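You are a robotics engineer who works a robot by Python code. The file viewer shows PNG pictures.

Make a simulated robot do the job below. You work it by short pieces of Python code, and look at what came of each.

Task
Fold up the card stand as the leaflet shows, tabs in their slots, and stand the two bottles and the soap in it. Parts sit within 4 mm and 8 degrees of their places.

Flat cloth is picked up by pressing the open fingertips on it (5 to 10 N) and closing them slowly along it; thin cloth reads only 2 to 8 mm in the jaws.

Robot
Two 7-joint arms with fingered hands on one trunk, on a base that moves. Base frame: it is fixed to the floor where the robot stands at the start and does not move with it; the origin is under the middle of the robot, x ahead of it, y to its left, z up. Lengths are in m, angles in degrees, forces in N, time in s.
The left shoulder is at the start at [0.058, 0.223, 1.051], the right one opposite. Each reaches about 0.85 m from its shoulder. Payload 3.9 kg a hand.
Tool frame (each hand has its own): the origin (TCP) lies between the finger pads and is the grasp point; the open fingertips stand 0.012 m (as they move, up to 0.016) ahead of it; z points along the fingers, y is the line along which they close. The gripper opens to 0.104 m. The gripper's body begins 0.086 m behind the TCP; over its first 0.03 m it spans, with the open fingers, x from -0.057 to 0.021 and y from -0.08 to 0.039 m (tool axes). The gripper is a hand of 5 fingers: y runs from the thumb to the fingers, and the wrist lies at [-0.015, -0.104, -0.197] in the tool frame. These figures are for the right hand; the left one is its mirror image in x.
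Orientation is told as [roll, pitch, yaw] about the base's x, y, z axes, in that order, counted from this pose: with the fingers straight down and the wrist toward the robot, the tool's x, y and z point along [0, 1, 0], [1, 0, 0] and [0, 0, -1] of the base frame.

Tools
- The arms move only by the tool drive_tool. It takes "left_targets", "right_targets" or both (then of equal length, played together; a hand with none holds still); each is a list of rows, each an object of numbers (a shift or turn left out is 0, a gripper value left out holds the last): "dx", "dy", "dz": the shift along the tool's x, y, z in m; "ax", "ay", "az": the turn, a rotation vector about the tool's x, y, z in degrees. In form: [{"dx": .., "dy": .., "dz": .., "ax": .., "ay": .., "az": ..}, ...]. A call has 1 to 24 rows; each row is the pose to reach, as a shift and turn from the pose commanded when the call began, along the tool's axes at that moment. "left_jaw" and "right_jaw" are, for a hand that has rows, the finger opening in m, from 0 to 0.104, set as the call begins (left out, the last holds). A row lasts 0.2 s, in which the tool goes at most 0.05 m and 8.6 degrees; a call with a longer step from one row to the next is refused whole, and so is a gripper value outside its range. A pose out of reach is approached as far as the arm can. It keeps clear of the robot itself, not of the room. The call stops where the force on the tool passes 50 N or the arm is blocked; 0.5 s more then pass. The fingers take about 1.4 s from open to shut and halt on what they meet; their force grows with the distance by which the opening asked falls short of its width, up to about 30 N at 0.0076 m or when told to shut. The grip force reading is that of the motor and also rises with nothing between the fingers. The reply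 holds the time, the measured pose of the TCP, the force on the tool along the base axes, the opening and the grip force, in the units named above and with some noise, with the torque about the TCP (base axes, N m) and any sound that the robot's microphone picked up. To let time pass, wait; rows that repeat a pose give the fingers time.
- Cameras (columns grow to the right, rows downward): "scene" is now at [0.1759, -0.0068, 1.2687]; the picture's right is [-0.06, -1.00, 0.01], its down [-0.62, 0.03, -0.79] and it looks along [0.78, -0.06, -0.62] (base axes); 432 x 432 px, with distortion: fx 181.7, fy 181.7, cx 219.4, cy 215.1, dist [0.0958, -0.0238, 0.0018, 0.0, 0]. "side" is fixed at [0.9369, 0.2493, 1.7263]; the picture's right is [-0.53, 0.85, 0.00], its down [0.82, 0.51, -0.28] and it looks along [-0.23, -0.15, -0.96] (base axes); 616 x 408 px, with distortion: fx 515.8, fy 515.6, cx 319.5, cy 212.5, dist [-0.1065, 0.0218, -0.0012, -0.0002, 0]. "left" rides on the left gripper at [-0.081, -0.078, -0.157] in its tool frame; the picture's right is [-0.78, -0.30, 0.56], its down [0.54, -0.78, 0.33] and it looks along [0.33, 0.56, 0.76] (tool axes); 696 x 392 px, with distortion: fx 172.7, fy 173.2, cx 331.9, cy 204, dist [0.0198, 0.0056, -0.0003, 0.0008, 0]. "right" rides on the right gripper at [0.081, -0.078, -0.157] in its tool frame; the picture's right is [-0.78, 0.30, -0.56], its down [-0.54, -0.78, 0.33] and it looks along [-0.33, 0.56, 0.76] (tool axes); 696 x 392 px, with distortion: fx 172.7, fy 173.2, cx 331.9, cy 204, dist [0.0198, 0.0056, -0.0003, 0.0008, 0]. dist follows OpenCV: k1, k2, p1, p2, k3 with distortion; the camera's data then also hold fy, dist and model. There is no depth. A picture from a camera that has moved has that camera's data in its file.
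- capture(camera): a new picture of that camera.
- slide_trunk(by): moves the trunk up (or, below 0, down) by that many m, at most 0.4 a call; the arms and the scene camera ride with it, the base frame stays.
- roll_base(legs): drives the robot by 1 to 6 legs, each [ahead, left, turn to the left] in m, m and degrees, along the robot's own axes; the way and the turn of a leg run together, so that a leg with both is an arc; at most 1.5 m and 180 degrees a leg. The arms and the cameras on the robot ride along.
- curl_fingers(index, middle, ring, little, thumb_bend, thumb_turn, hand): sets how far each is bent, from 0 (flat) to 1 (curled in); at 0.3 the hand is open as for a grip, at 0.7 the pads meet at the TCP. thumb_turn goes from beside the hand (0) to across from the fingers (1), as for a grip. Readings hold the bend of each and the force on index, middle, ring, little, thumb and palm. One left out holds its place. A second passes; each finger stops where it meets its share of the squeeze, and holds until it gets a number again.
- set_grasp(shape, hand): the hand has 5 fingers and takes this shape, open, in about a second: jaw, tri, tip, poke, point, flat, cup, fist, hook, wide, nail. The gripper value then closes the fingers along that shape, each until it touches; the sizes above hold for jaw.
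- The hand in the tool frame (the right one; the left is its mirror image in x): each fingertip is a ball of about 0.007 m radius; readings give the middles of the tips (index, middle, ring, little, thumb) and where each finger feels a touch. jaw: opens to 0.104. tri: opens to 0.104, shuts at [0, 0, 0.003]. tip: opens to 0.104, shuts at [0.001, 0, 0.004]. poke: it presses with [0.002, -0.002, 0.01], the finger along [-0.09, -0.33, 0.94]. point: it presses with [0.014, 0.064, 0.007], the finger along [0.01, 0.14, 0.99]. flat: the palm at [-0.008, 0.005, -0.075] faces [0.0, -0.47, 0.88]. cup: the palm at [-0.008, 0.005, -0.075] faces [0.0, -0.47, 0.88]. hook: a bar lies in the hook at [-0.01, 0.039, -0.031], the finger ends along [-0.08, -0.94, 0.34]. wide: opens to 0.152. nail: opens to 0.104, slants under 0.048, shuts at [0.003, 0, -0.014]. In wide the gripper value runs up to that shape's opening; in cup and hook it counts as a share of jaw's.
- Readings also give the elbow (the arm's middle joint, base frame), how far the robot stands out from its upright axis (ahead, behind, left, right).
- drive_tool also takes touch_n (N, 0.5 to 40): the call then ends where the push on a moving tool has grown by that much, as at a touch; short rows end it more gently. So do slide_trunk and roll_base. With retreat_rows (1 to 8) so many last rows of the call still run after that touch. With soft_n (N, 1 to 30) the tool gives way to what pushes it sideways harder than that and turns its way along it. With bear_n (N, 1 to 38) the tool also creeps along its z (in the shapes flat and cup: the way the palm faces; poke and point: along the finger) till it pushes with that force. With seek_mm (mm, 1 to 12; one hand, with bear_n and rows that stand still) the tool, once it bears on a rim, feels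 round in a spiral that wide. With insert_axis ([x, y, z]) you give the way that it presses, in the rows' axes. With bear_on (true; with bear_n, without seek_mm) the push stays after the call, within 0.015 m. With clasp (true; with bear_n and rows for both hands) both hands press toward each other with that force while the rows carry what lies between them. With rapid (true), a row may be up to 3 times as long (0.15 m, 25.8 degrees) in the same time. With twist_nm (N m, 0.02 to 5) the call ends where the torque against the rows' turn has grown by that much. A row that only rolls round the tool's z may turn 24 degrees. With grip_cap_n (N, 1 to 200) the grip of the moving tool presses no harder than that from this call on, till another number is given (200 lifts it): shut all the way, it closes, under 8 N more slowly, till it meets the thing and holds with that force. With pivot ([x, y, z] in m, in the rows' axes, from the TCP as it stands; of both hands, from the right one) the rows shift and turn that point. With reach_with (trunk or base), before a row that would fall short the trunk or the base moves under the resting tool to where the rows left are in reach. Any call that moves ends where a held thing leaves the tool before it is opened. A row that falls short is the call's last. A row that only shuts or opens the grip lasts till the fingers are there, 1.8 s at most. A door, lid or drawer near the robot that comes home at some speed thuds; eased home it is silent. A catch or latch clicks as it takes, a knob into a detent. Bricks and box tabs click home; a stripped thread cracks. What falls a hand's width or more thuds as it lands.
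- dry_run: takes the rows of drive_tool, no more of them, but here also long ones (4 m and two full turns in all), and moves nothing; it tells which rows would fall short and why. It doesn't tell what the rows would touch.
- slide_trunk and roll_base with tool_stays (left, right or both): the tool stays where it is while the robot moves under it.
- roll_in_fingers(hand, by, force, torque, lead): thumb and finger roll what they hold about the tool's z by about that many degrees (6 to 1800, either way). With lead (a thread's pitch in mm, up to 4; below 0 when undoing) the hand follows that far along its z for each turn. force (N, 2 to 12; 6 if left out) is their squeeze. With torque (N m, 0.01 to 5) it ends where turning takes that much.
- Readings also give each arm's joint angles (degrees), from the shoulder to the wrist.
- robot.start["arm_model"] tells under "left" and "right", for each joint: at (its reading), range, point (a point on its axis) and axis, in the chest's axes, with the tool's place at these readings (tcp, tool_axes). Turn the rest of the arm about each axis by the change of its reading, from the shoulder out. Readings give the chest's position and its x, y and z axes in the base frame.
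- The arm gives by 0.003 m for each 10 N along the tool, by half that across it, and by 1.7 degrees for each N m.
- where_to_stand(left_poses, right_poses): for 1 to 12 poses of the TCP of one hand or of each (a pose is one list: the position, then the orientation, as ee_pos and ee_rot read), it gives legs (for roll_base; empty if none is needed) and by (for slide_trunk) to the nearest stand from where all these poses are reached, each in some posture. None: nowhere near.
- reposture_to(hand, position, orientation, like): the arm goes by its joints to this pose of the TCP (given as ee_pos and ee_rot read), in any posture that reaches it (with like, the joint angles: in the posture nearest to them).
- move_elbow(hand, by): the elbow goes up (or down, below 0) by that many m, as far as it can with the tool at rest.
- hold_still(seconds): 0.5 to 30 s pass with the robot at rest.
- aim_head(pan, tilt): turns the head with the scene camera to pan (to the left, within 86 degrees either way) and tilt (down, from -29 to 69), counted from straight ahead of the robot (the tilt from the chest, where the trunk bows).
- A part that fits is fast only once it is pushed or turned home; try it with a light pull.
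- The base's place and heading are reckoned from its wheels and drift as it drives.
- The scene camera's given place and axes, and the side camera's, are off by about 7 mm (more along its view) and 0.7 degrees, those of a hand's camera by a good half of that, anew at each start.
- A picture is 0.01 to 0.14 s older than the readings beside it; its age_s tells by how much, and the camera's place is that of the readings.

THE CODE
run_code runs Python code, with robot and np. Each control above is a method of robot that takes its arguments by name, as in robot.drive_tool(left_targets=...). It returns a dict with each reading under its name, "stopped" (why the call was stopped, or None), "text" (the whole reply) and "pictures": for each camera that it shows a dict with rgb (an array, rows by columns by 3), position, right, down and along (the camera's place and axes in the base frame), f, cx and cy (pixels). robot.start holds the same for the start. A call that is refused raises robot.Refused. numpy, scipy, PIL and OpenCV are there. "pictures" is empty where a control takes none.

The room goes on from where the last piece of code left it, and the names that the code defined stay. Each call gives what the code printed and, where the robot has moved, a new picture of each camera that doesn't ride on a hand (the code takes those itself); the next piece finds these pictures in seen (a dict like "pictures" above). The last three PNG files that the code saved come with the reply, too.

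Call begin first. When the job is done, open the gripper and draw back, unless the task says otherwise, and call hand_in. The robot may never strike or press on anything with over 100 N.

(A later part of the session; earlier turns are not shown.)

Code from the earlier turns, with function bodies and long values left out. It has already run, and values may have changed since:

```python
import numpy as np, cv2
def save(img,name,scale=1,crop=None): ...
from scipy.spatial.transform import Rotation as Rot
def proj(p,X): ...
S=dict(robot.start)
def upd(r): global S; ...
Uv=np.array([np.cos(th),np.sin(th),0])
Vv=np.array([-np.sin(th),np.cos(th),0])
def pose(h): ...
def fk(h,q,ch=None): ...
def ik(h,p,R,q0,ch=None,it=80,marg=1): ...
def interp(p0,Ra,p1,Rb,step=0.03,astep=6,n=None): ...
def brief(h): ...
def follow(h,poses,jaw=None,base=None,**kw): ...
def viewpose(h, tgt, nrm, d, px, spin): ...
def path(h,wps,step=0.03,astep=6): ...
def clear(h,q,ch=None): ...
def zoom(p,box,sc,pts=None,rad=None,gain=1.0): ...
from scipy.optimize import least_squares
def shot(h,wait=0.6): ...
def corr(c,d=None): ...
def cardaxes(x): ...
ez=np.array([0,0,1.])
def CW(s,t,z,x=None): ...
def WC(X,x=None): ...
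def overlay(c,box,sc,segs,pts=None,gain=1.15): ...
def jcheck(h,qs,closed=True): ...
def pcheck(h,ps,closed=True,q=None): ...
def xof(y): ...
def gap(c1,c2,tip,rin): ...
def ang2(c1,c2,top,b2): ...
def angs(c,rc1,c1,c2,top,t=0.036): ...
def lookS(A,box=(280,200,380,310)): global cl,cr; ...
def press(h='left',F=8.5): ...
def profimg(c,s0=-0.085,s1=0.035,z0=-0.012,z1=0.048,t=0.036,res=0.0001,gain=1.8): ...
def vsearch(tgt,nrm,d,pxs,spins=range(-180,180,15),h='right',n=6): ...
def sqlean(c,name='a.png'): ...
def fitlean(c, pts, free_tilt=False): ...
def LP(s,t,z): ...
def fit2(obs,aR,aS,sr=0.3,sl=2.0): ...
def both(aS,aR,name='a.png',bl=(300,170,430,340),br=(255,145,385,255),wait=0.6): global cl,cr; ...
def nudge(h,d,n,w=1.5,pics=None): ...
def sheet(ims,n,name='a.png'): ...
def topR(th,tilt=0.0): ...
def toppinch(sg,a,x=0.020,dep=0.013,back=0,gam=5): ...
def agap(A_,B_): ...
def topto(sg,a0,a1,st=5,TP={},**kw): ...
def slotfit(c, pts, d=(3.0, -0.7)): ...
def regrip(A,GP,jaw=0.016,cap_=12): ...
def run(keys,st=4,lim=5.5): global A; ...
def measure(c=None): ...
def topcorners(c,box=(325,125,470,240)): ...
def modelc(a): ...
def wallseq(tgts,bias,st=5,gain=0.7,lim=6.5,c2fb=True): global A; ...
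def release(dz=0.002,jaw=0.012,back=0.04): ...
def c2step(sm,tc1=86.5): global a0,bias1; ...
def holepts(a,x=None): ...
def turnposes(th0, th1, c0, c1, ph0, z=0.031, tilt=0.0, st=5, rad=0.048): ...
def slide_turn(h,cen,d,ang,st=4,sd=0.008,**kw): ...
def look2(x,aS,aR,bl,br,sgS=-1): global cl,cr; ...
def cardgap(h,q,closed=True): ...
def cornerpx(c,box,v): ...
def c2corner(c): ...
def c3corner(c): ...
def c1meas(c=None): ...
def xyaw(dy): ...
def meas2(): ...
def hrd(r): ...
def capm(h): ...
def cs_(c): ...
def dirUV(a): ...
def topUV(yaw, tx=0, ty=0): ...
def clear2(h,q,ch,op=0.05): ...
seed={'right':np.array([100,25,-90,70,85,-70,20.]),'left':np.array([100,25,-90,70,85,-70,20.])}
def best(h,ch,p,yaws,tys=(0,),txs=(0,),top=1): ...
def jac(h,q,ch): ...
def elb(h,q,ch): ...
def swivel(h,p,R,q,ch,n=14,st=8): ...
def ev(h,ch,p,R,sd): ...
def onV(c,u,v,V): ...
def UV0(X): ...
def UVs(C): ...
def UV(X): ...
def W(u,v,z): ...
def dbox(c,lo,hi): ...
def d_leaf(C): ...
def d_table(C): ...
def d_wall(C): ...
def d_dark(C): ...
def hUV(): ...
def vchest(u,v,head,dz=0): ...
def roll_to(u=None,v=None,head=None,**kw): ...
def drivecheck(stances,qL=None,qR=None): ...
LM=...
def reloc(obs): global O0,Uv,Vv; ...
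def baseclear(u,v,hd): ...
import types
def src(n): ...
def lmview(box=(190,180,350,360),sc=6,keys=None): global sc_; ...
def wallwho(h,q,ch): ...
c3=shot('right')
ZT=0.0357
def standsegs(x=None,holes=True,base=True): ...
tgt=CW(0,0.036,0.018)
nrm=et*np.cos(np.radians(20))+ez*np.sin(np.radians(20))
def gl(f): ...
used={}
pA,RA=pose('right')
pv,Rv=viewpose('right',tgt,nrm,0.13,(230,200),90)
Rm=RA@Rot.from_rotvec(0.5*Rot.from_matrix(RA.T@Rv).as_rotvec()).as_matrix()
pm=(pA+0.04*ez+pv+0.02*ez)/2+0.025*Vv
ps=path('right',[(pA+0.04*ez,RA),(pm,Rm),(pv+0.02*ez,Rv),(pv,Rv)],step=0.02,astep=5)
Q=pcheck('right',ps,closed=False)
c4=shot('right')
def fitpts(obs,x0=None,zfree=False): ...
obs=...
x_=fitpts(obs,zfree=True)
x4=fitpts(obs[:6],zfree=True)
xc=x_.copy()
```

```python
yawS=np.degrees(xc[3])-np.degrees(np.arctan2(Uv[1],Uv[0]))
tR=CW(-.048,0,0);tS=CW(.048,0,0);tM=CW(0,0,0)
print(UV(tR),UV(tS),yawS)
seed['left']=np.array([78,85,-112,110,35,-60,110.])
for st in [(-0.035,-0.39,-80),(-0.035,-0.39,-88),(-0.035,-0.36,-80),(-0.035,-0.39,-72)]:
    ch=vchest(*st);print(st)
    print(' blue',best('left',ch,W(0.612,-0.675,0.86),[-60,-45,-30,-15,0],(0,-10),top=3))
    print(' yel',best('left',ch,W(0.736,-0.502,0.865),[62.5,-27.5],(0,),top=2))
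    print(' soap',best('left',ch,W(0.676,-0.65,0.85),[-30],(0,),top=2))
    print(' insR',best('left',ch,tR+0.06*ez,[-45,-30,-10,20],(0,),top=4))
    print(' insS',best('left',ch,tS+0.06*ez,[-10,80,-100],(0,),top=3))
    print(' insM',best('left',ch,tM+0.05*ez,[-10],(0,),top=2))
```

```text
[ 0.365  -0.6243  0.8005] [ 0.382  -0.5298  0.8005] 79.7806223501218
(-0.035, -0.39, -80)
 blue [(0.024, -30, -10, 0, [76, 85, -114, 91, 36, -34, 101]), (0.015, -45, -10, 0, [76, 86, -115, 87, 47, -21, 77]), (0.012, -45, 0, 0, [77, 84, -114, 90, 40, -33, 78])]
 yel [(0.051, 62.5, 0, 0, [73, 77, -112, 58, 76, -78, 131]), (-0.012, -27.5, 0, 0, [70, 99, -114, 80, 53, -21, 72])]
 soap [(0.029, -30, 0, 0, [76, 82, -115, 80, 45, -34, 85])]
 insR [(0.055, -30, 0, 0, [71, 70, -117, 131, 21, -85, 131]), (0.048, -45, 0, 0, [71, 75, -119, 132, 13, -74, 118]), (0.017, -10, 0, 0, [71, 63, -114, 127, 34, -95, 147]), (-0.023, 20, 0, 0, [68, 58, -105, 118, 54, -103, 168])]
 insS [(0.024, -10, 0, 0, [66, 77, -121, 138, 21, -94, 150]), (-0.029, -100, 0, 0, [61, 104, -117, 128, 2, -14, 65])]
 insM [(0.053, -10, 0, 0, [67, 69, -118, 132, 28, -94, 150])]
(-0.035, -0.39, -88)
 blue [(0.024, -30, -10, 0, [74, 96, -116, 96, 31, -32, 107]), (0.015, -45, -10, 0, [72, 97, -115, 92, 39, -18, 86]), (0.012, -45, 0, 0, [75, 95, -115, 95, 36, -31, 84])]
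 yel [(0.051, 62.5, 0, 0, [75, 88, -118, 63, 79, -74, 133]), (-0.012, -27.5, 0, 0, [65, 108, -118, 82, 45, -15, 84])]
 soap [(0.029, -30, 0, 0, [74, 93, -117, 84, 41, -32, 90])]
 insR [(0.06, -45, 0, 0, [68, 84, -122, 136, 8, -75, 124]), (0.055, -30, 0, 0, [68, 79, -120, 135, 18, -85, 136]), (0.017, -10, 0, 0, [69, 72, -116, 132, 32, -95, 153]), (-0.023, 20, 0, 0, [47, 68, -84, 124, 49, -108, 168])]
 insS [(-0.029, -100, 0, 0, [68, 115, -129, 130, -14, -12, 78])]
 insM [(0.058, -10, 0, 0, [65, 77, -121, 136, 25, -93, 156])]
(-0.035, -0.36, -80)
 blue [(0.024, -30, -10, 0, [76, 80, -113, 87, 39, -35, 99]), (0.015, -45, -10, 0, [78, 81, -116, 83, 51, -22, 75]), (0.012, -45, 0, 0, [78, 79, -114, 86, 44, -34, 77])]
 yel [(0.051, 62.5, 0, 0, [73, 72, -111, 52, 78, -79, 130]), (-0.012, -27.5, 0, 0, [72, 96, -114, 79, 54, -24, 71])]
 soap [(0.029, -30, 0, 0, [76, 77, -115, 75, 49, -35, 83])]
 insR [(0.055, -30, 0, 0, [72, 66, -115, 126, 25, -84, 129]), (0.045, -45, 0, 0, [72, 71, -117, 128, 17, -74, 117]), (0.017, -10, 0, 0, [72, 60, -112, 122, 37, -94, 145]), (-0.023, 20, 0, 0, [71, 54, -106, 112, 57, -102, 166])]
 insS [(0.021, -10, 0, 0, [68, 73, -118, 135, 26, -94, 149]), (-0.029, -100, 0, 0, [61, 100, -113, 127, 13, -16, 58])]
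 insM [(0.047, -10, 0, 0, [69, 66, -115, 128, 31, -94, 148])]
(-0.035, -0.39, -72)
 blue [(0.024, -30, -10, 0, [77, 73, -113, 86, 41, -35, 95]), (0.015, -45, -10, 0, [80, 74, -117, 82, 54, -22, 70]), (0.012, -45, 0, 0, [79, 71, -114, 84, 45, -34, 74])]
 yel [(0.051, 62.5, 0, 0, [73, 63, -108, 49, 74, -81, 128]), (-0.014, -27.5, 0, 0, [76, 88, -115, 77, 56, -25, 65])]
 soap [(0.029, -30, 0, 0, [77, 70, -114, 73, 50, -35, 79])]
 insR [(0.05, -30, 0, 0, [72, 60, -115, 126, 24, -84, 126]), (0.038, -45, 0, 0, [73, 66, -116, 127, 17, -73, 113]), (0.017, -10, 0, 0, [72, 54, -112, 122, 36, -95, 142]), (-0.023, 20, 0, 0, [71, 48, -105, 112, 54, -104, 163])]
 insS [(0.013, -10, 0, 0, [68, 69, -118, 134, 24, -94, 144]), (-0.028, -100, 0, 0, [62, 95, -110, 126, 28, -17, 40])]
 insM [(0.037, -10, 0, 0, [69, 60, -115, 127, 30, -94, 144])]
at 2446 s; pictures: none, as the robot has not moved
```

```python
print({k:v for k,v in S.items() if 'stand' in k or 'chest' in k})
print([l for l in S['text'].split('\n') if 'stands' in l or 'chest' in l][:3])
def bestsw(h,ch,p,yaws,tys=(0,),txs=(0,),top=2,sd=None):
    out=[]
    for yw in yaws:
      for ty in tys:
        for tx in txs:
            R=topUV(yw,tx,ty);q,e=ik(h,p,R,seed[h] if sd is None else sd,ch,it=40,marg=4)
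            if e>0.001:continue
            bb=None
            for k,qq in swivel(h,p,R,q,ch,n=6,st=12):
                c_=clear2(h,qq,ch);m=min(c_[0],c_[2],c_[3],c_[1]+0.02)
                if bb is None or m>bb[0]+0.002:bb=(round(float(m),3),yw,ty,tx,qq.round().astype(int).tolist(),int(np.argmin([c_[0],c_[1]+.02,c_[2],c_[3]])))
            out.append(bb)
    out.sort(key=lambda a:-a[0]);return out[:top]
sdR=np.array([50,5,-10,50,0,-40,0.])
for st in [(0.0,-0.39,0),(0.0,-0.39,15),(0.0,-0.36,15)]:
    ch=vchest(*st);print(st,baseclear(*st).round(3))
    print(' blue',bestsw('right',ch,W(0.612,-0.675,0.86),[-20,0,-40],(0,10,-10),(0,15),sd=sdR))
    print(' yel',bestsw('right',ch,W(0.736,-0.502,0.865),[62.5,-27.5],(0,),(0,20,40),sd=sdR))
    print(' soap',bestsw('right',ch,W(0.676,-0.65,0.85),[-30],(0,),(0,15,30),sd=sdR))
    print(' insR',bestsw('right',ch,tR+0.06*ez,[-20,0],(0,),(0,15),sd=sdR))
    print(' insS',bestsw('right',ch,tS+0.06*ez,[-10,80],(0,),(0,20,40),sd=sdR))
    print(' insM',bestsw('right',ch,tM+0.05*ez,[-10],(0,),(0,15,30),sd=sdR))
```

```text
{'stands out': [0.599, 0.315, 0.601, 0.483], 'chest position': [0.0899, -0.1414, 1.2597], 'chest axes': [[0.8833, 0.4689, -0.0022], [-0.4689, 0.8833, -0.0006], [0.0017, 0.0016, 1.0]]}
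['stands out: [0.599, 0.315, 0.601, 0.483]', 'chest position: [0.0899, -0.1414, 1.2597]', 'chest axes: [[0.8833, 0.4689, -0.0022], [-0.4689, 0.8833, -0.0006], [0.0017, 0.0016, 1.0]]']
(0.0, -0.39, 0) [0.023 0.112 0.062 0.567 0.036]
 blue [(0.02, -40, -10, 15, [36, 9, -23, 66, -28, -75, 57], 2), (0.018, -20, -10, 15, [28, 8, -11, 76, -21, -60, 30], 2)]
 yel []
 soap [(0.042, -30, 0, 30, [35, 5, -19, 55, -45, -46, 70], 2), (0.03, -30, 0, 15, [41, 5, -15, 52, -25, -53, 52], 2)]
 insR [(0.054, -20, 0, 15, [-18, -2, -4, 127, -23, -61, 24], 2), (0.046, -20, 0, 0, [-8, 1, -2, 126, -12, -83, 20], 2)]
 insS [(0.038, 80, 0, 0, [12, 0, 5, 103, 38, -108, -70], 2), (0.034, -10, 0, 20, [-14, 7, -24, 123, -33, -60, 39], 2)]
 insM [(0.058, -10, 0, 0, [-7, 1, -7, 123, -11, -81, 16], 1), (0.05, -10, 0, 15, [-17, -1, -8, 125, -19, -58, 19], 1)]
(0.0, -0.39, 15) [0.023 0.112 0.062 0.567 0.036]
 blue [(0.02, -40, -10, 15, [21, 16, -4, 83, -31, -79, 51], 2), (0.018, -20, -10, 15, [15, 12, 8, 91, -20, -63, 25], 2)]
 yel [(-0.024, -27.5, 0, 0, [62, 13, -48, 30, 14, -62, 63], 0), (-0.024, -27.5, 0, 20, [51, 15, -47, 47, -13, -63, 81], 0)]
 soap [(0.042, -30, 0, 30, [20, 12, 0, 74, -44, -49, 62], 2), (0.03, -30, 0, 15, [26, 12, 4, 72, -25, -59, 45], 2)]
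 insR [(0.046, -20, 0, 15, [-30, -2, 8, 135, -24, -59, 32], 2), (0.04, -20, 0, 0, [-17, -6, 16, 134, -12, -81, 17], 3)]
 insS [(0.041, -10, 0, 20, [-26, 0, -9, 130, -37, -56, 39], 2), (0.037, 80, 0, 0, [1, 7, 18, 115, 45, -106, -65], 2)]
 insM [(0.043, -10, 0, 0, [-17, -5, 9, 132, -11, -78, 13], 3), (0.041, -10, 0, 15, [-29, -1, 2, 132, -21, -56, 27], 2)]
(0.0, -0.36, 15) [0.011 0.133 0.065 0.54  0.066]
 blue [(0.02, -40, -10, 15, [20, 19, -2, 83, -28, -77, 50], 2), (0.018, -20, -10, 15, [14, 15, 11, 90, -17, -62, 23], 2)]
 yel [(-0.024, -27.5, 0, 0, [60, 17, -47, 35, 15, -62, 62], 0), (-0.024, -27.5, 0, 20, [49, 19, -46, 51, -12, -63, 79], 0)]
 soap [(0.042, -30, 0, 30, [19, 14, 2, 74, -40, -47, 60], 2), (0.03, -30, 0, 15, [25, 20, -2, 72, -17, -60, 49], 2)]
 insR [(0.054, -20, 0, 15, [-31, 0, 13, 135, -17, -58, 30], 2), (0.046, -20, 0, 0, [-21, 4, 17, 134, -4, -81, 23], 2)]
 insS [(0.052, -10, 0, 20, [-28, 3, -4, 131, -31, -54, 38], 2), (0.048, -10, 0, 40, [-36, -2, -5, 122, -74, -30, 75], 1)]
 insM [(0.058, -10, 0, 0, [-18, -2, 14, 132, -5, -78, 12], 1), (0.05, -10, 0, 15, [-30, 2, 7, 132, -15, -54, 25], 1)]
at 2446 s; pictures: none, as the robot has not moved
```

```python
chB=vchest(-0.035,-0.39,-82)
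for qt in [(-50,10,0,130,0,0,0),(-55,12,0,135,0,0,-30),(-55,15,-10,138,20,-20,-50),(-60,15,0,140,20,-30,-60)]:
    qt=np.array(qt,float);p,R,_,_=fk('right',qt,chB)
    print(qt,UV(p).round(3),UV(elb('right',qt,chB)).round(3),clear('right',qt,chB).round(3),clear('right',qt,None).round(3))
qrdy,e=ik('left',W(0.50,-0.58,1.10),topUV(-20),seed['left'],chB,marg=4);print(qrdy.round(),e,clear2('left',qrdy,chB).round(3),UV(elb('left',qrdy,chB)))
qrdy2,e=ik('left',W(0.50,-0.57,1.16),topUV(-20),qrdy,chB,marg=4);print(qrdy2.round(),e,clear2('left',qrdy2,chB).round(3),UV(elb('left',qrdy2,chB)))
print(S['left_joint angles'])
```

```text
[-50.  10.   0. 130.   0.   0.   0.] [-0.204 -0.691  0.888] [-0.341 -0.205  1.038] [ 0.486  0.444 -0.01   0.172  0.03 ] [0.204 0.168 0.188 0.215 0.03 ]
[-55.  12.   0. 135.   0.   0. -30.] [-0.219 -0.676  0.908] [-0.354 -0.19   1.06 ] [0.504 0.463 0.011 0.186 0.051] [0.217 0.186 0.213 0.234 0.051]
[-55.  15. -10. 138.  20. -20. -50.] [-0.14  -0.611  0.864] [-0.367 -0.195  1.062] [0.451 0.376 0.069 0.185 0.013] [0.194 0.16  0.279 0.239 0.013]
[-60.  15.   0. 140.  20. -30. -60.] [-0.219 -0.592  0.84 ] [-0.372 -0.18   1.085] [0.497 0.433 0.088 0.11  0.075] [0.237 0.198 0.249 0.253 0.075]
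[ 97. 107. -87. 136.  58. -97.  86.] 0.00012809540312940418 [0.113 0.287 0.079 0.283] [ 0.4959 -0.2442  1.251 ]
[ 102.  105.  -77.  134.   66. -107.   80.] 0.0001671159792936008 [0.053 0.325 0.089 0.28 ] [ 0.499  -0.2523  1.2494]
[73.7, 69.3, -50.4, 119.8, 82.3, -80.0, 22.9]
at 2446 s; pictures: none, as the robot has not moved
```

```python
qt=np.array([-58,20,0,138,20,-30,-60.])
print(clear('right',qt,chB).round(3),clear('right',qt,None).round(3))
pA,RA=pose('right')
ps1=path('right',[(pA+0.03*ez,RA)],step=0.02)
q1=pcheck('right',ps1,closed=False)[-1]
qmid=np.array([-20,25,-25,128,30,-15,-62.])
ps2=jcheck('right',[q1,qmid,qt],closed=False)
Q=pcheck('right',ps2,closed=False)
print(np.array([clear('right',q) for q in Q[::2]]).round(3))
```

```text
[0.505 0.439 0.082 0.104 0.094] [0.235 0.194 0.232 0.245 0.094]
right 2 err 0.0 marg 48.9 clear [0.123 0.086 0.079 0.285 0.204] card 0.061 arm 0.316 q [ 19.  36. -35.  95.  36.  -8. -66.]
right 17 clear [0.015 0.082 0.079 0.166 0.038] card 0.05 arm 0.314
  tcp [[0.4, -0.6, 0.94], [0.37, -0.54, 0.92], [0.34, -0.48, 0.91], [0.29, -0.43, 0.92], [0.25, -0.39, 0.94], [0.2, -0.42, 0.9], [0.14, -0.44, 0.87], [0.08, -0.45, 0.84], [0.03, -0.47, 0.83]]
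right 17 err 0.0 marg 6.0 clear [0.015 0.082 0.079 0.167 0.038] card 0.05 arm 0.314 q [-58.  21.  -1. 138.  18. -30. -57.]
[[0.124 0.097 0.079 0.285 0.205]
 [0.069 0.095 0.105 0.248 0.197]
 [0.026 0.083 0.136 0.212 0.169]
 [0.024 0.088 0.174 0.181 0.124]
 [0.034 0.116 0.21  0.167 0.077]
 [0.092 0.118 0.238 0.172 0.041]
 [0.15  0.118 0.237 0.196 0.049]
 [0.191 0.153 0.235 0.228 0.074]
 [0.235 0.194 0.232 0.245 0.094]]
at 2446 s; pictures: none, as the robot has not moved
```

```python
ps1=path('right',[(pA+0.03*ez,RA),(W(0.20,-0.56,0.93),RA)],step=0.025)
Q1=pcheck('right',ps1,closed=False);q1=Q1[-1]
print(np.array([clear('right',q) for q in Q1[::2]]).round(3))
ps2=jcheck('right',[q1,qt],closed=False)
Q=pcheck('right',ps2,closed=False)
print(np.array([clear('right',q) for q in Q[::2]]).round(3))
```

```text
right 11 err 0.0 marg 21.0 clear [0.117 0.086 0.079 0.22  0.182] card 0.061 arm 0.316 q [-28.  47. -11. 123.  30.   1. -66.]
[[0.123 0.086 0.08  0.285 0.204]
 [0.123 0.112 0.082 0.268 0.21 ]
 [0.117 0.113 0.09  0.24  0.22 ]
 [0.125 0.116 0.098 0.223 0.216]
 [0.141 0.126 0.107 0.22  0.194]
 [0.162 0.134 0.117 0.232 0.182]]
right 14 clear [0.117 0.075 0.088 0.216 0.094] card 0.039 arm 0.316
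  tcp [[0.37, -0.59, 0.9], [0.3, -0.59, 0.9], [0.23, -0.57, 0.91], [0.2, -0.56, 0.93], [0.16, -0.53, 0.89], [0.1, -0.5, 0.86], [0.04, -0.47, 0.83]]
right 14 err 0.0001 marg 6.0 clear [0.117 0.075 0.088 0.216 0.094] card 0.039 arm 0.316 q [-58.  18.   1. 138.  23. -31. -64.]
[[0.121 0.079 0.088 0.257 0.21 ]
 [0.12  0.08  0.097 0.222 0.223]
 [0.141 0.111 0.109 0.219 0.193]
 [0.162 0.134 0.117 0.232 0.182]
 [0.152 0.12  0.159 0.218 0.143]
 [0.177 0.139 0.194 0.224 0.114]
 [0.22  0.18  0.224 0.242 0.098]]
at 2446 s; pictures: none, as the robot has not moved
```

```python
follow('right',ps1);brief('right')
ps2=jcheck('right',[qt],closed=False)
Q=pcheck('right',ps2,closed=False)
follow('right',ps2,jaw=0.01);brief('right');print(clear('right',S['right_joint angles']).round(3),clear('right',S['right_joint angles'],chB).round(3), S['stands out'])
```

```text
right t 2448.2 UV [ 0.1981 -0.5588  0.9308] rot [-71.5, -10.8, 108.7] F [-0.2, 0.2, 0.1] w 0.0658 ff 0.0 [0.1, 0.0, 0.1, 0.0, 0.0, 0.0] q [-28.2, 46.7, -10.6, 123.3, 26.7, 1.0, -63.3] elb [-0.3167 -0.5552  1.0524] stop None
right 7 clear [0.155 0.122 0.141 0.22  0.094] card 0.145 arm 0.316
  tcp [[0.18, -0.54, 0.91], [0.15, -0.53, 0.89], [0.13, -0.51, 0.87], [0.1, -0.5, 0.86], [0.07, -0.48, 0.84], [0.04, -0.47, 0.83], [0.02, -0.47, 0.83]]
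right 7 err 0.0 marg 6.0 clear [0.155 0.122 0.141 0.22  0.094] card 0.145 arm 0.316 q [-58.  20.  -0. 138.  20. -30. -59.]
right t 2450.8 UV [ 0.0262 -0.4664  0.8324] rot [-33.6, -0.6, 85.4] F [-0.1, 0.7, -0.9] w 0.0124 ff 0.0 [0.1, 0.0, 0.0, 0.0, 0.0, 0.0] q [-57.8, 20.0, 0.1, 138.4, 20.3, -30.9, -59.9] elb [-0.4003 -0.374   1.0796] stop None
[0.235 0.195 0.235 0.248 0.094] [0.504 0.439 0.082 0.105 0.094] [0.469, 0.317, 0.601, 0.4]
at 2451 s; pictures: scene, side
```

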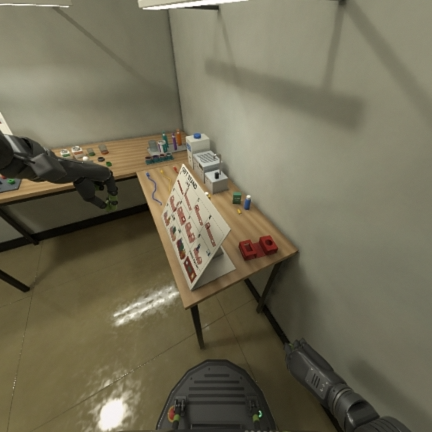

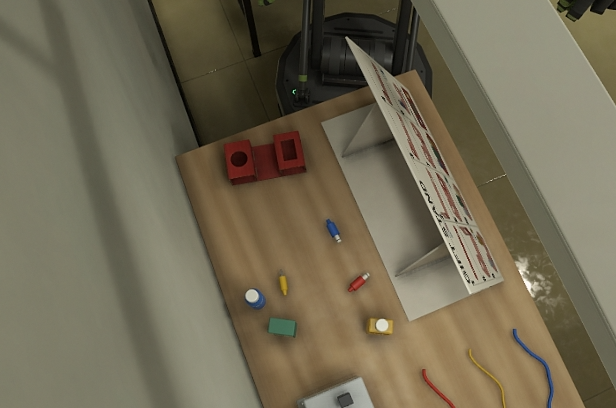

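```python
def chain(h,q,wps,ch,op=0.05,pr=True):
    p0,Ra=fk(h,q,ch)[:2];out=[]
    for p,R in wps:
        mm=[];em=0
        for pp,RR in interp(p0,Ra,p,R,0.03,7):
            q,e=ik(h,pp,RR,q,ch,marg=0);mm.append(clear2(h,q,ch,op));em=max(em,e)
        p0,Ra=p,R;out.append(q)
        if pr:print(UV(p).round(3),round(em,4),q.round(),np.min(mm,0).round(3),'elb',UV(elb(h,q,ch)).round(2))
    return out
for k,qq in swivel('left',W(0.50,-0.57,1.16),topUV(-20),qrdy2,chB,n=4,st=12):
    print(k,qq.round(),clear2('left',qq,chB).round(3),UV(elb('left',qq,chB)).round(2))
job=[(W(0.55,-0.60,0.98),topUV(-30)),(W(0.612,-0.675,0.95),topUV(-30,0,-10)),(W(0.612,-0.675,0.86),topUV(-30,0,-10)),(W(0.612,-0.675,0.93),topUV(-30,0,-10)),(tR+0.12*ez,topUV(-30)),(tR+0.06*ez,topUV(-30)),(tR+0.14*ez,topUV(-30)),
     (W(0.60,-0.56,0.97),topUV(20)),(W(0.736,-0.502,0.95),topUV(62.5)),(W(0.736,-0.502,0.865),topUV(62.5)),(W(0.72,-0.53,0.95),topUV(62.5)),(W(0.55,-0.56,0.97),topUV(10)),(tS+0.13*ez,topUV(-10)),(tS+0.06*ez,topUV(-10)),(tS+0.15*ez,topUV(-10)),
     (W(0.676,-0.65,0.93),topUV(-30)),(W(0.676,-0.65,0.85),topUV(-30)),(W(0.676,-0.65,0.96),topUV(-30)),(tM+0.15*ez,topUV(-10)),(tM+0.05*ez,topUV(-10))]
_=chain('left',qrdy2,job,chB)
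```

```text
-1 [ 111.  105.  -84.  134.   65. -110.   79.] [0.053 0.325 0.089 0.281] [ 0.5  -0.26  1.24]
0 [ 102.  105.  -77.  134.   66. -107.   80.] [0.053 0.325 0.089 0.28 ] [ 0.5  -0.25  1.25]
1 [  93.  106.  -70.  134.   68. -105.   81.] [0.053 0.325 0.089 0.281] [ 0.5  -0.25  1.26]
2 [  84.  107.  -63.  134.   69. -102.   82.] [0.053 0.325 0.089 0.281] [ 0.49 -0.24  1.28]
3 [ 75. 109. -56. 134.  70. -99.  83.] [0.053 0.325 0.089 0.281] [ 0.49 -0.24  1.29]
4 [ 67. 111. -49. 134.  72. -95.  85.] [0.053 0.325 0.089 0.281] [ 0.49 -0.23  1.31]
[ 0.55 -0.6   0.98] 0.0 [  90.  107. -106.  123.   43.  -66.   82.] [0.079 0.167 0.079 0.289] elb [ 0.5  -0.24  1.25]
[ 0.612 -0.675  0.95 ] 0.0 [  90.   96. -111.  101.   49.  -46.   81.] [0.089 0.129 0.024 0.31 ] elb [ 0.51 -0.3   1.25]
[ 0.612 -0.675  0.86 ] 0.0002 [  82.   87. -122.   93.   34.  -33.  102.] [0.058 0.046 0.024 0.313] elb [ 0.52 -0.35  1.24]
[ 0.612 -0.675  0.93 ] 0.0001 [  90.   95. -115.  100.   46.  -43.   85.] [0.064 0.069 0.024 0.314] elb [ 0.51 -0.31  1.25]
[ 0.365 -0.624  0.921] 0.0001 [  84.   77. -121.  139.   28.  -89.  127.] [0.077 0.108 0.029 0.182] elb [ 0.52 -0.41  1.24]
[ 0.365 -0.624  0.861] 0.0 [  76.   71. -125.  132.   21.  -85.  135.] [0.074 0.048 0.055 0.183] elb [ 0.51 -0.44  1.22]
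[ 0.365 -0.624  0.941] 0.0 [  87.   78. -120.  142.   31.  -91.  125.] [0.08  0.074 0.055 0.182] elb [ 0.52 -0.4   1.25]
[ 0.6  -0.56  0.97] 0.0 [  95.   98. -112.  112.   50.  -93.  120.] [0.09  0.131 0.039 0.199] elb [ 0.51 -0.29  1.25]
[ 0.736 -0.502  0.95 ] 0.0001 [  93.   88. -116.   68.   69.  -91.  129.] [0.042 0.039 0.045 0.313] elb [ 0.52 -0.35  1.25]
[ 0.736 -0.502  0.865] 0.0001 [  81.   79. -123.   59.   80.  -75.  132.] [0.051 0.031 0.095 0.307] elb [ 0.52 -0.4   1.24]
[ 0.72 -0.53  0.95] 0.0 [  95.   84. -118.   69.   70.  -93.  132.] [0.062 0.033 0.067 0.309] elb [ 0.52 -0.37  1.25]
[ 0.55 -0.56  0.97] 0.0 [  97.  101. -115.  123.   46.  -93.  119.] [0.068 0.059 0.046 0.312] elb [ 0.51 -0.28  1.25]
[ 0.382 -0.53   0.931] 0.0238 [  85.   84. -127.  144.   33.  -97.  142.] [0.068 0.104 0.061 0.175] elb [ 0.52 -0.36  1.24]
[ 0.382 -0.53   0.861] 0.0101 [  75.   77. -133.  139.   21.  -93.  154.] [0.03  0.048 0.103 0.164] elb [ 0.52 -0.4   1.22]
[ 0.382 -0.53   0.951] 0.0337 [  86.   86. -122.  144.   39.  -99.  138.] [0.039 0.078 0.078 0.163] elb [ 0.52 -0.36  1.25]
[ 0.676 -0.65   0.93 ] 0.0162 [  90.   93. -114.   89.   52.  -46.   70.] [0.071 0.067 0.029 0.2  ] elb [ 0.52 -0.32  1.25]
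[ 0.676 -0.65   0.85 ] 0.0001 [  81.   84. -122.   81.   44.  -33.   87.] [0.063 0.037 0.029 0.312] elb [ 0.52 -0.36  1.24]
[ 0.676 -0.65   0.96 ] 0.0 [  93.   95. -112.   91.   54.  -51.   66.] [0.069 0.058 0.029 0.313] elb [ 0.51 -0.31  1.25]
[ 0.374 -0.577  0.951] 0.0063 [  87.   79. -119.  144.   41. -102.  142.] [0.088 0.103 0.032 0.17 ] elb [ 0.52 -0.4   1.25]
[ 0.374 -0.577  0.851] 0.0 [  74.   69. -127.  133.   28.  -93.  154.] [0.063 0.038 0.064 0.166] elb [ 0.51 -0.44  1.21]
at 2451 s; pictures: none, as the robot has not moved
```

```python
def evalst(st,pr=False,swk=0):
    ch=vchest(*st);q,e=ik('left',W(0.50,-0.57,1.16),topUV(-20),qrdy2,ch,marg=4)
    if swk:q=dict(swivel('left',W(0.50,-0.57,1.16),topUV(-20),q,ch,n=4,st=12))[swk]
    qs=q.copy();p0,Ra=fk('left',q,ch)[:2];mm=[];em=0;QQ=[]
    for p,R in job:
        for pp,RR in interp(p0,Ra,p,R,0.04,10):
            q,e=ik('left',pp,RR,q,ch,marg=0);mm.append(clear2('left',q,ch));em=max(em,e);QQ.append(q)
        p0,Ra=p,R
    QQ=np.array(QQ);print(st,swk,baseclear(*st).round(3),'err',round(em,4),np.min(mm,0).round(3),'qmin',QQ.min(0).round(),'qmax',QQ.max(0).round(),'start',qs.round());return qs
for st in [(-0.035,-0.33,-82),(-0.05,-0.30,-82),(-0.05,-0.30,-90),(-0.05,-0.27,-86)]:
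    evalst(st);evalst(st,swk=2)
```

```text
(-0.035, -0.33, -82) 0 [0.035 0.179 0.035 0.498 0.096] err 0.0001 [0.02  0.031 0.024 0.178] qmin [  69.   64. -117.   47.   27. -102.   67.] qmax [ 96.  97. -83. 142.  77. -35. 148.] start [ 100.   94.  -79.  126.   63. -107.   84.]
(-0.035, -0.33, -82) 2 [0.035 0.179 0.035 0.498 0.096] err 0.0001 [0.009 0.031 0.024 0.178] qmin [  53.   66.  -98.   47.   25. -106.   66.] qmax [ 79.  98. -67. 142.  68. -37. 143.] start [  83.   94.  -63.  126.   64. -106.   85.]
(-0.05, -0.3, -82) 0 [0.043 0.21  0.028 0.464 0.126] err 0.0002 [0.014 0.031 0.024 0.206] qmin [  65.   59. -112.   27.   30. -100.   63.] qmax [ 96.  92. -84. 136.  75. -34. 143.] start [  99.   89.  -80.  120.   61. -105.   83.]
(-0.05, -0.3, -82) 2 [0.043 0.21  0.028 0.464 0.126] err 0.0002 [0.002 0.031 0.024 0.205] qmin [  52.   59.  -93.   27.   27. -105.   61.] qmax [ 78.  92. -67. 136.  62. -37. 138.] start [  82.   89.  -63.  120.   61. -105.   82.]
(-0.05, -0.3, -90) 0 [0.043 0.21  0.028 0.464 0.126] err 0.0002 [0.027 0.031 0.024 0.205] qmin [  71.   71. -130.   41.   29.  -99.   64.] qmax [ 99. 106. -84. 142.  90. -30. 151.] start [ 100.  103.  -79.  125.   62. -107.   81.]
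(-0.05, -0.3, -90) 2 [0.043 0.21  0.028 0.464 0.126] err 0.0002 [0.023 0.031 0.024 0.205] qmin [  60.   74. -110.   41.   27. -101.   65.] qmax [ 80. 107. -70. 142.  81. -32. 148.] start [  82.  104.  -64.  125.   64. -103.   83.]
(-0.05, -0.27, -86) 0 [0.039 0.232 0.038 0.437 0.156] err 0.0002 [0.017 0.031 0.024 0.221] qmin [  63.   58. -113.   20.   32.  -99.   63.] qmax [ 96.  94. -84. 134.  79. -33. 144.] start [  99.   91.  -80.  118.   60. -106.   83.]
(-0.05, -0.27, -86) 2 [0.039 0.232 0.038 0.437 0.156] err 0.0002 [0.006 0.031 0.024 0.221] qmin [  54.   58.  -94.   20.   29. -103.   61.] qmax [ 78.  94. -67. 134.  65. -36. 139.] start [  82.   91.  -63.  118.   61. -106.   83.]
at 2451 s; pictures: none, as the robot has not moved
```

```python
stB=(-0.045,-0.32,-88)
qs=evalst(stB)
chB=vchest(*stB)
_=chain('left',qs,job,chB)
q,e=ik('left',tS+0.06*ez,topUV(-10),_[13],chB)
for k,qq in swivel('left',tS+0.06*ez,topUV(-10),q,chB,n=4,st=10):print(k,qq.round(),clear2('left',qq,chB).round(3),UV(elb('left',qq,chB)).round(2))
```

```text
(-0.045, -0.32, -88) 0 [0.042 0.193 0.028 0.484 0.106] err 0.0002 [0.028 0.031 0.024 0.192] qmin [  74.   69. -129.   46.   27. -100.   65.] qmax [ 98. 106. -84. 144.  86. -31. 152.] start [ 101.  102.  -78.  127.   63. -107.   81.]
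[ 0.55 -0.6   0.98] 0.0 [  88.  104. -105.  116.   45.  -67.   84.] [0.079 0.167 0.079 0.308] elb [ 0.5  -0.25  1.26]
[ 0.612 -0.675  0.95 ] 0.0001 [  87.   94. -109.   93.   52.  -45.   82.] [0.09  0.129 0.024 0.312] elb [ 0.51 -0.3   1.25]
[ 0.612 -0.675  0.86 ] 0.0001 [  79.   85. -118.   84.   41.  -32.  100.] [0.057 0.046 0.024 0.312] elb [ 0.51 -0.35  1.24]
[ 0.612 -0.675  0.93 ] 0.0 [  87.   92. -112.   91.   50.  -42.   85.] [0.064 0.069 0.024 0.313] elb [ 0.51 -0.31  1.25]
[ 0.365 -0.624  0.921] 0.0 [  83.   77. -115.  131.   34.  -87.  124.] [0.078 0.108 0.029 0.226] elb [ 0.5  -0.39  1.24]
[ 0.365 -0.624  0.861] 0.0 [  76.   72. -119.  124.   27.  -81.  131.] [0.067 0.048 0.055 0.227] elb [ 0.49 -0.42  1.22]
[ 0.365 -0.624  0.941] 0.0 [  86.   79. -114.  133.   36.  -89.  122.] [0.075 0.074 0.055 0.226] elb [ 0.5  -0.38  1.25]
[ 0.6  -0.56  0.97] 0.0 [  92.   95. -109.  104.   53.  -92.  121.] [0.09  0.131 0.039 0.242] elb [ 0.51 -0.29  1.25]
[ 0.736 -0.502  0.95 ] 0.0002 [  88.   84. -113.   57.   73.  -90.  127.] [0.042 0.039 0.045 0.311] elb [ 0.51 -0.36  1.25]
[ 0.736 -0.502  0.865] 0.0002 [  73.   75. -118.   46.   86.  -76.  128.] [0.051 0.031 0.095 0.302] elb [ 0.5  -0.4   1.22]
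[ 0.72 -0.53  0.95] 0.0 [  89.   81. -115.   57.   74.  -92.  129.] [0.062 0.033 0.067 0.305] elb [ 0.51 -0.38  1.25]
[ 0.55 -0.56  0.97] 0.0001 [  94.   98. -112.  115.   49.  -93.  121.] [0.068 0.059 0.046 0.312] elb [ 0.51 -0.28  1.25]
[ 0.382 -0.53   0.931] 0.0001 [  86.   87. -122.  142.   36.  -98.  142.] [0.058 0.118 0.061 0.193] elb [ 0.51 -0.34  1.25]
[ 0.382 -0.53   0.861] 0.0 [  77.   78. -128.  133.   29.  -90.  152.] [0.028 0.048 0.111 0.193] elb [ 0.5  -0.38  1.23]
[ 0.382 -0.53   0.951] 0.0 [  89.   89. -121.  144.   39. -100.  139.] [0.038 0.078 0.111 0.192] elb [ 0.51 -0.33  1.25]
[ 0.676 -0.65   0.93 ] 0.0002 [  92.   90. -117.   80.   56.  -45.   70.] [0.07  0.067 0.029 0.22 ] elb [ 0.51 -0.32  1.25]
[ 0.676 -0.65   0.85 ] 0.0001 [  82.   81. -124.   72.   53.  -31.   84.] [0.063 0.037 0.029 0.309] elb [ 0.51 -0.37  1.24]
[ 0.676 -0.65   0.96 ] 0.0 [  96.   92. -115.   82.   57.  -50.   65.] [0.07  0.058 0.029 0.312] elb [ 0.51 -0.31  1.25]
[ 0.374 -0.577  0.951] 0.0 [  91.   80. -120.  137.   45. -100.  141.] [0.089 0.103 0.032 0.208] elb [ 0.51 -0.38  1.25]
[ 0.374 -0.577  0.851] 0.0 [  79.   70. -126.  126.   35.  -88.  152.] [0.06  0.038 0.064 0.209] elb [ 0.49 -0.43  1.22]
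-2 [  90.   75. -143.  133.   30.  -88.  156.] [0.032 0.048 0.111 0.196] [ 0.5  -0.4   1.24]
-1 [  84.   77. -136.  133.   30.  -89.  154.] [0.03  0.048 0.111 0.195] [ 0.5  -0.39  1.24]
0 [  77.   78. -128.  133.   29.  -90.  152.] [0.028 0.048 0.111 0.195] [ 0.5  -0.38  1.23]
1 [  71.   79. -121.  133.   28.  -91.  150.] [0.026 0.048 0.111 0.195] [ 0.5  -0.38  1.22]
2 [  64.   79. -114.  133.   28.  -91.  149.] [0.024 0.048 0.111 0.194] [ 0.5  -0.37  1.22]
3 [  57.   80. -106.  133.   27.  -92.  148.] [0.021 0.048 0.111 0.194] [ 0.5  -0.37  1.22]
4 [ 51.  80. -99. 133.  27. -93. 147.] [0.019 0.048 0.111 0.194] [ 0.5  -0.36  1.21]
at 2451 s; pictures: none, as the robot has not moved
```

```python
ps=jcheck('left',[qs])
Q=pcheck('left',ps)
drivecheck([(-0.04,-0.186,-27),(-0.04,-0.186,-88),stB],qL=Q[-1])
follow('left',ps);brief('left')
drivecheck([(-0.04,-0.186,-27),(-0.04,-0.186,-88),stB])
```

```text
left 14 clear [0.247 0.354 0.568 0.593 0.258] card 0.501 arm 0.316
  tcp [[0.46, -0.11, 1.16], [0.47, -0.06, 1.16], [0.48, -0.01, 1.17], [0.48, 0.03, 1.17], [0.48, 0.07, 1.17], [0.47, 0.11, 1.17], [0.46, 0.15, 1.16]]
left 14 err 0.0 marg 14.6 clear [0.247 0.354 0.568 0.593 0.258] card 0.501 arm 0.316 q [  73.  105.  -55.  127.   67. -100.   85.]
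[ -0.04  -0.19 -27.  ] base [0.025 0.289 0.085 0.368 0.24 ] L [0.463 0.486 0.689 0.59 ] R [0.235 0.195 0.234 0.244]
[ -0.04  -0.19 -88.  ] base [0.03  0.291 0.085 0.368 0.24 ] L [0.06  0.3   0.223 0.59 ] R [0.24  0.199 0.234 0.078]
[ -0.04  -0.32 -88.  ] base [0.029 0.193 0.028 0.368 0.106] L [0.053 0.297 0.089 0.669] R [0.505 0.464 0.171 0.075]
left t 2454.8 UV [0.4506 0.1673 1.1592] rot [-0.2, -0.1, 95.6] F [0.8, -0.1, -0.7] w 0.0001 ff 7.8 [0.0, 0.1, 0.0, 0.1, 0.0, 0.0] q [72.5, 105.3, -55.8, 126.9, 66.5, -99.8, 85.0] elb [0.1624 0.3272 1.2937] stop None
[ -0.04  -0.19 -27.  ] base [0.025 0.289 0.085 0.368 0.24 ] L [0.463 0.484 0.687 0.589] R [0.236 0.195 0.231 0.242]
[ -0.04  -0.19 -88.  ] base [0.03  0.291 0.085 0.368 0.24 ] L [0.062 0.3   0.223 0.589] R [0.24  0.2   0.231 0.075]
[ -0.04  -0.32 -88.  ] base [0.029 0.193 0.028 0.368 0.106] L [0.054 0.297 0.089 0.668] R [0.509 0.467 0.17  0.072]
at 2455 s; pictures: scene, side
```

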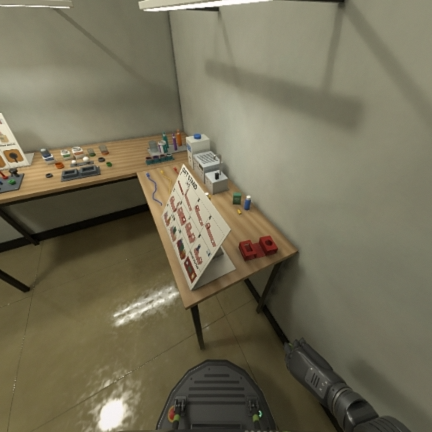

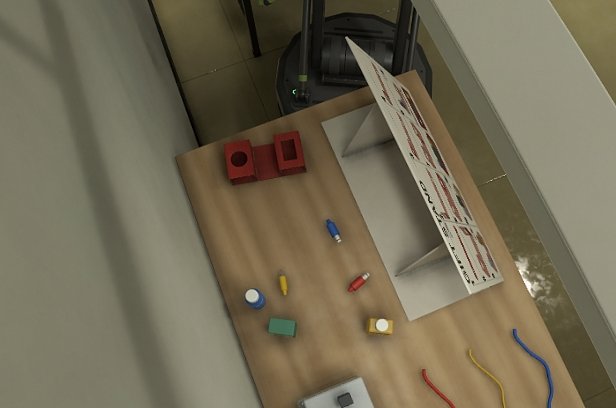

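```python
upd(robot.move_elbow(hand='left',by=-0.04));brief('left')
drivecheck([(-0.035,-0.186,-88),stB])
roll_to(head=-60,touch_n=25);brief('left');brief('right')
```

```text
left t 2456.4 UV [0.4505 0.1674 1.1596] rot [-0.2, -0.1, 95.6] F [-1.1, -1.0, -0.2] w 0.0001 ff 7.9 [0.0, 0.1, 0.0, 0.0, 0.0, 0.0] q [95.7, 102.5, -74.0, 126.7, 63.4, -106.2, 81.9] elb [0.174  0.3261 1.2605] stop None
[ -0.04  -0.19 -88.  ] base [0.025 0.289 0.09  0.37  0.24 ] L [0.062 0.296 0.224 0.591] R [0.236 0.195 0.233 0.078]
[ -0.04  -0.32 -88.  ] base [0.025 0.193 0.028 0.37  0.106] L [0.053 0.294 0.09  0.667] R [0.502 0.46  0.171 0.073]
roll [  0.      0.    -32.911] None [-0.034 -0.184  0.   ] -60.1 t 2461.6 []
left t 2461.6 UV [ 0.5632 -0.1602  1.1587] rot [-0.2, -0.1, 62.0] F [0.7, -0.5, 0.1] w 0.0001 ff 8.0 [0.0, 0.0, 0.1, 0.0, 0.0, 0.0] q [96.2, 102.6, -74.9, 126.9, 63.1, -106.0, 82.0] elb [0.4191 0.1242 1.2611] stop None
right t 2461.6 UV [-0.1416 -0.4514  0.8312] rot [-33.9, -0.6, 51.9] F [-0.2, -0.9, -0.2] w 0.0124 ff 0.1 [0.1, 0.0, 0.1, 0.0, 0.0, 0.0] q [-57.5, 19.1, 0.6, 138.0, 22.0, -31.2, -62.0] elb [-0.4424 -0.137   1.0819] stop None
at 2462 s; pictures: scene, side
```

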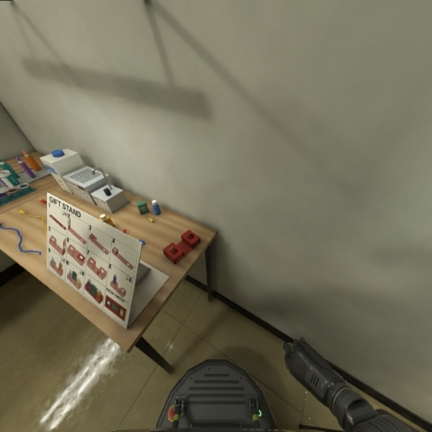

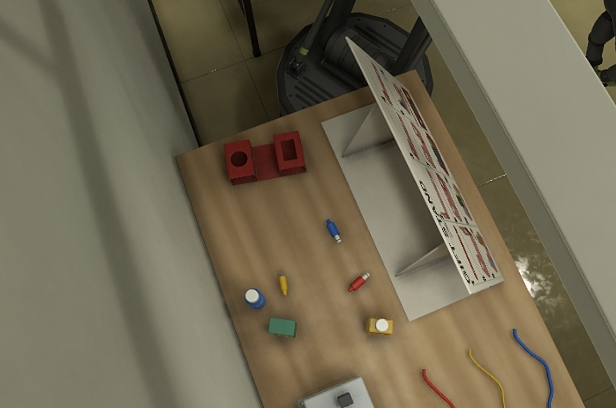

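```python
roll_to(head=-88,touch_n=25);brief('left');brief('right')
upd(robot.aim_head(pan=55,tilt=45))
lmview(box=(100,150,340,400),sc=4)
```

```text
roll [  0.      0.    -27.911] None [-0.032 -0.183  0.   ] -88.6 t 2465.9 []
left t 2465.9 UV [ 0.5026 -0.4461  1.1585] rot [-0.2, 0.0, 33.6] F [-0.4, -0.5, 0.2] w 0.0001 ff 8.5 [0.1, 0.1, 0.0, 0.1, 0.1, 0.0] q [96.2, 102.6, -74.9, 126.9, 63.1, -106.0, 82.0] elb [ 0.5104 -0.1301  1.2624] stop None
right t 2465.9 UV [-0.2562 -0.3685  0.8317] rot [-33.8, -0.6, 23.5] F [-0.2, -0.4, 0.2] w 0.0124 ff 0.1 [0.0, 0.0, 0.0, 0.1, 0.1, 0.0] q [-57.5, 19.1, 0.6, 138.0, 22.0, -31.2, -62.0] elb [-0.3701  0.052   1.0786] stop None
{'farcorner': [284.7, 242.5], 'nearcorner': [176.0, 314.4], 'leafTL': [216.2, 229.6], 'leafBL': [181.4, 296.0], 'plate': [225.5, 267.7], 'leg': [197.6, 352.3], 'leg2': [253.7, 306.6], 'blue': [232.2, 195.1]}
at 2468 s; pictures: scene, side, a.png
```

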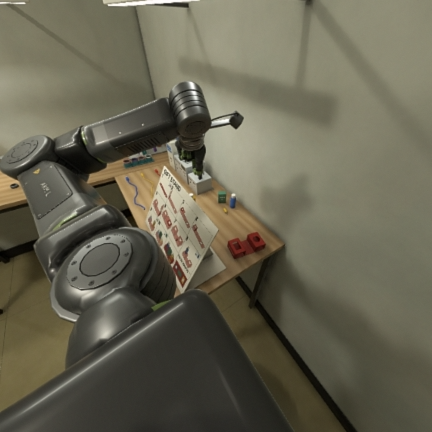

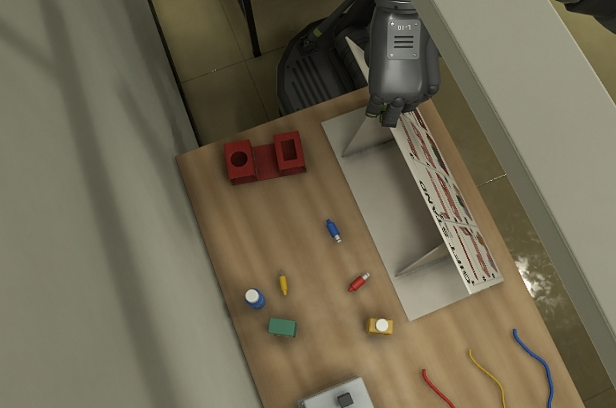

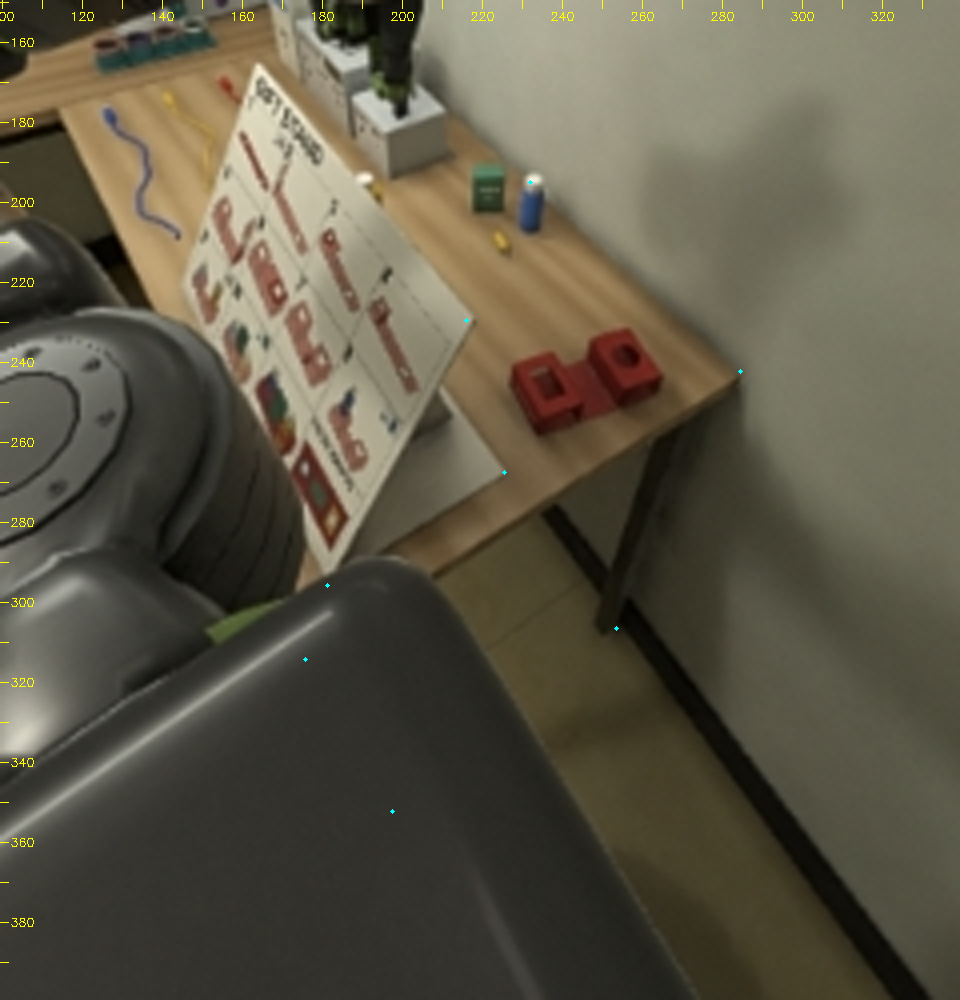

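```python
drivecheck([(-0.043,-0.32,-88.6)])
roll_to(-0.043,-0.32,touch_n=25);brief('left');brief('right')
upd(robot.aim_head(pan=62,tilt=45))
lmview(box=(100,150,340,400),sc=4)
cL=shot('left');P=np.array([W(*LM[k]) for k in LM]);print({k:np.round(p,1).tolist() for k,p in zip(LM,proj(corr(cL),P))})
save(zoom(corr(cL),(0,0,696,392),2,P),'b.png')
```

```text
[ -0.04  -0.32 -88.6 ] base [0.022 0.191 0.03  0.369 0.106] L [0.054 0.3   0.08  0.665] R [0.509 0.467 0.173 0.07 ]
roll [ 0.137 -0.014  0.   ] None [-0.048 -0.321  0.   ] -88.6 t 2471.1 []
left t 2471.1 UV [ 0.4914 -0.5797  1.1594] rot [-0.2, -0.1, 33.6] F [-0.6, -0.1, 0.2] w 0.0001 ff 8.0 [0.0, 0.0, 0.0, 0.0, 0.1, 0.0] q [96.2, 102.7, -74.9, 126.9, 63.2, -106.0, 82.0] elb [ 0.5012 -0.2627  1.2629] stop None
right t 2471.1 UV [-0.2674 -0.5038  0.8325] rot [-33.8, -0.6, 23.6] F [0.3, 0.2, 0.3] w 0.0124 ff 0.2 [0.0, 0.0, 0.1, 0.1, 0.0, 0.1] q [-57.6, 19.1, 0.6, 138.0, 22.0, -31.1, -62.1] elb [-0.3808 -0.0816  1.0777] stop None
{'farcorner': [276.4, 260.5], 'nearcorner': [145.1, 328.4], 'leafTL': [189.1, 244.8], 'leafBL': [155.1, 308.3], 'plate': [207.2, 282.0], 'leg': [183.2, 360.5], 'leg2': [247.6, 320.0], 'blue': [227.5, 203.6]}
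{'farcorner': [563.8, 286.6], 'nearcorner': [372.1, 477.1], 'leafTL': [364.3, 510.8], 'leafBL': [368.9, 430.8], 'plate': [426.2, 369.2], 'leg': [423.9, 343.8], 'leg2': [483.8, 282.4], 'blue': [386.0, 199.2]}
at 2473 s; pictures: scene, side, a.png, b.png
```

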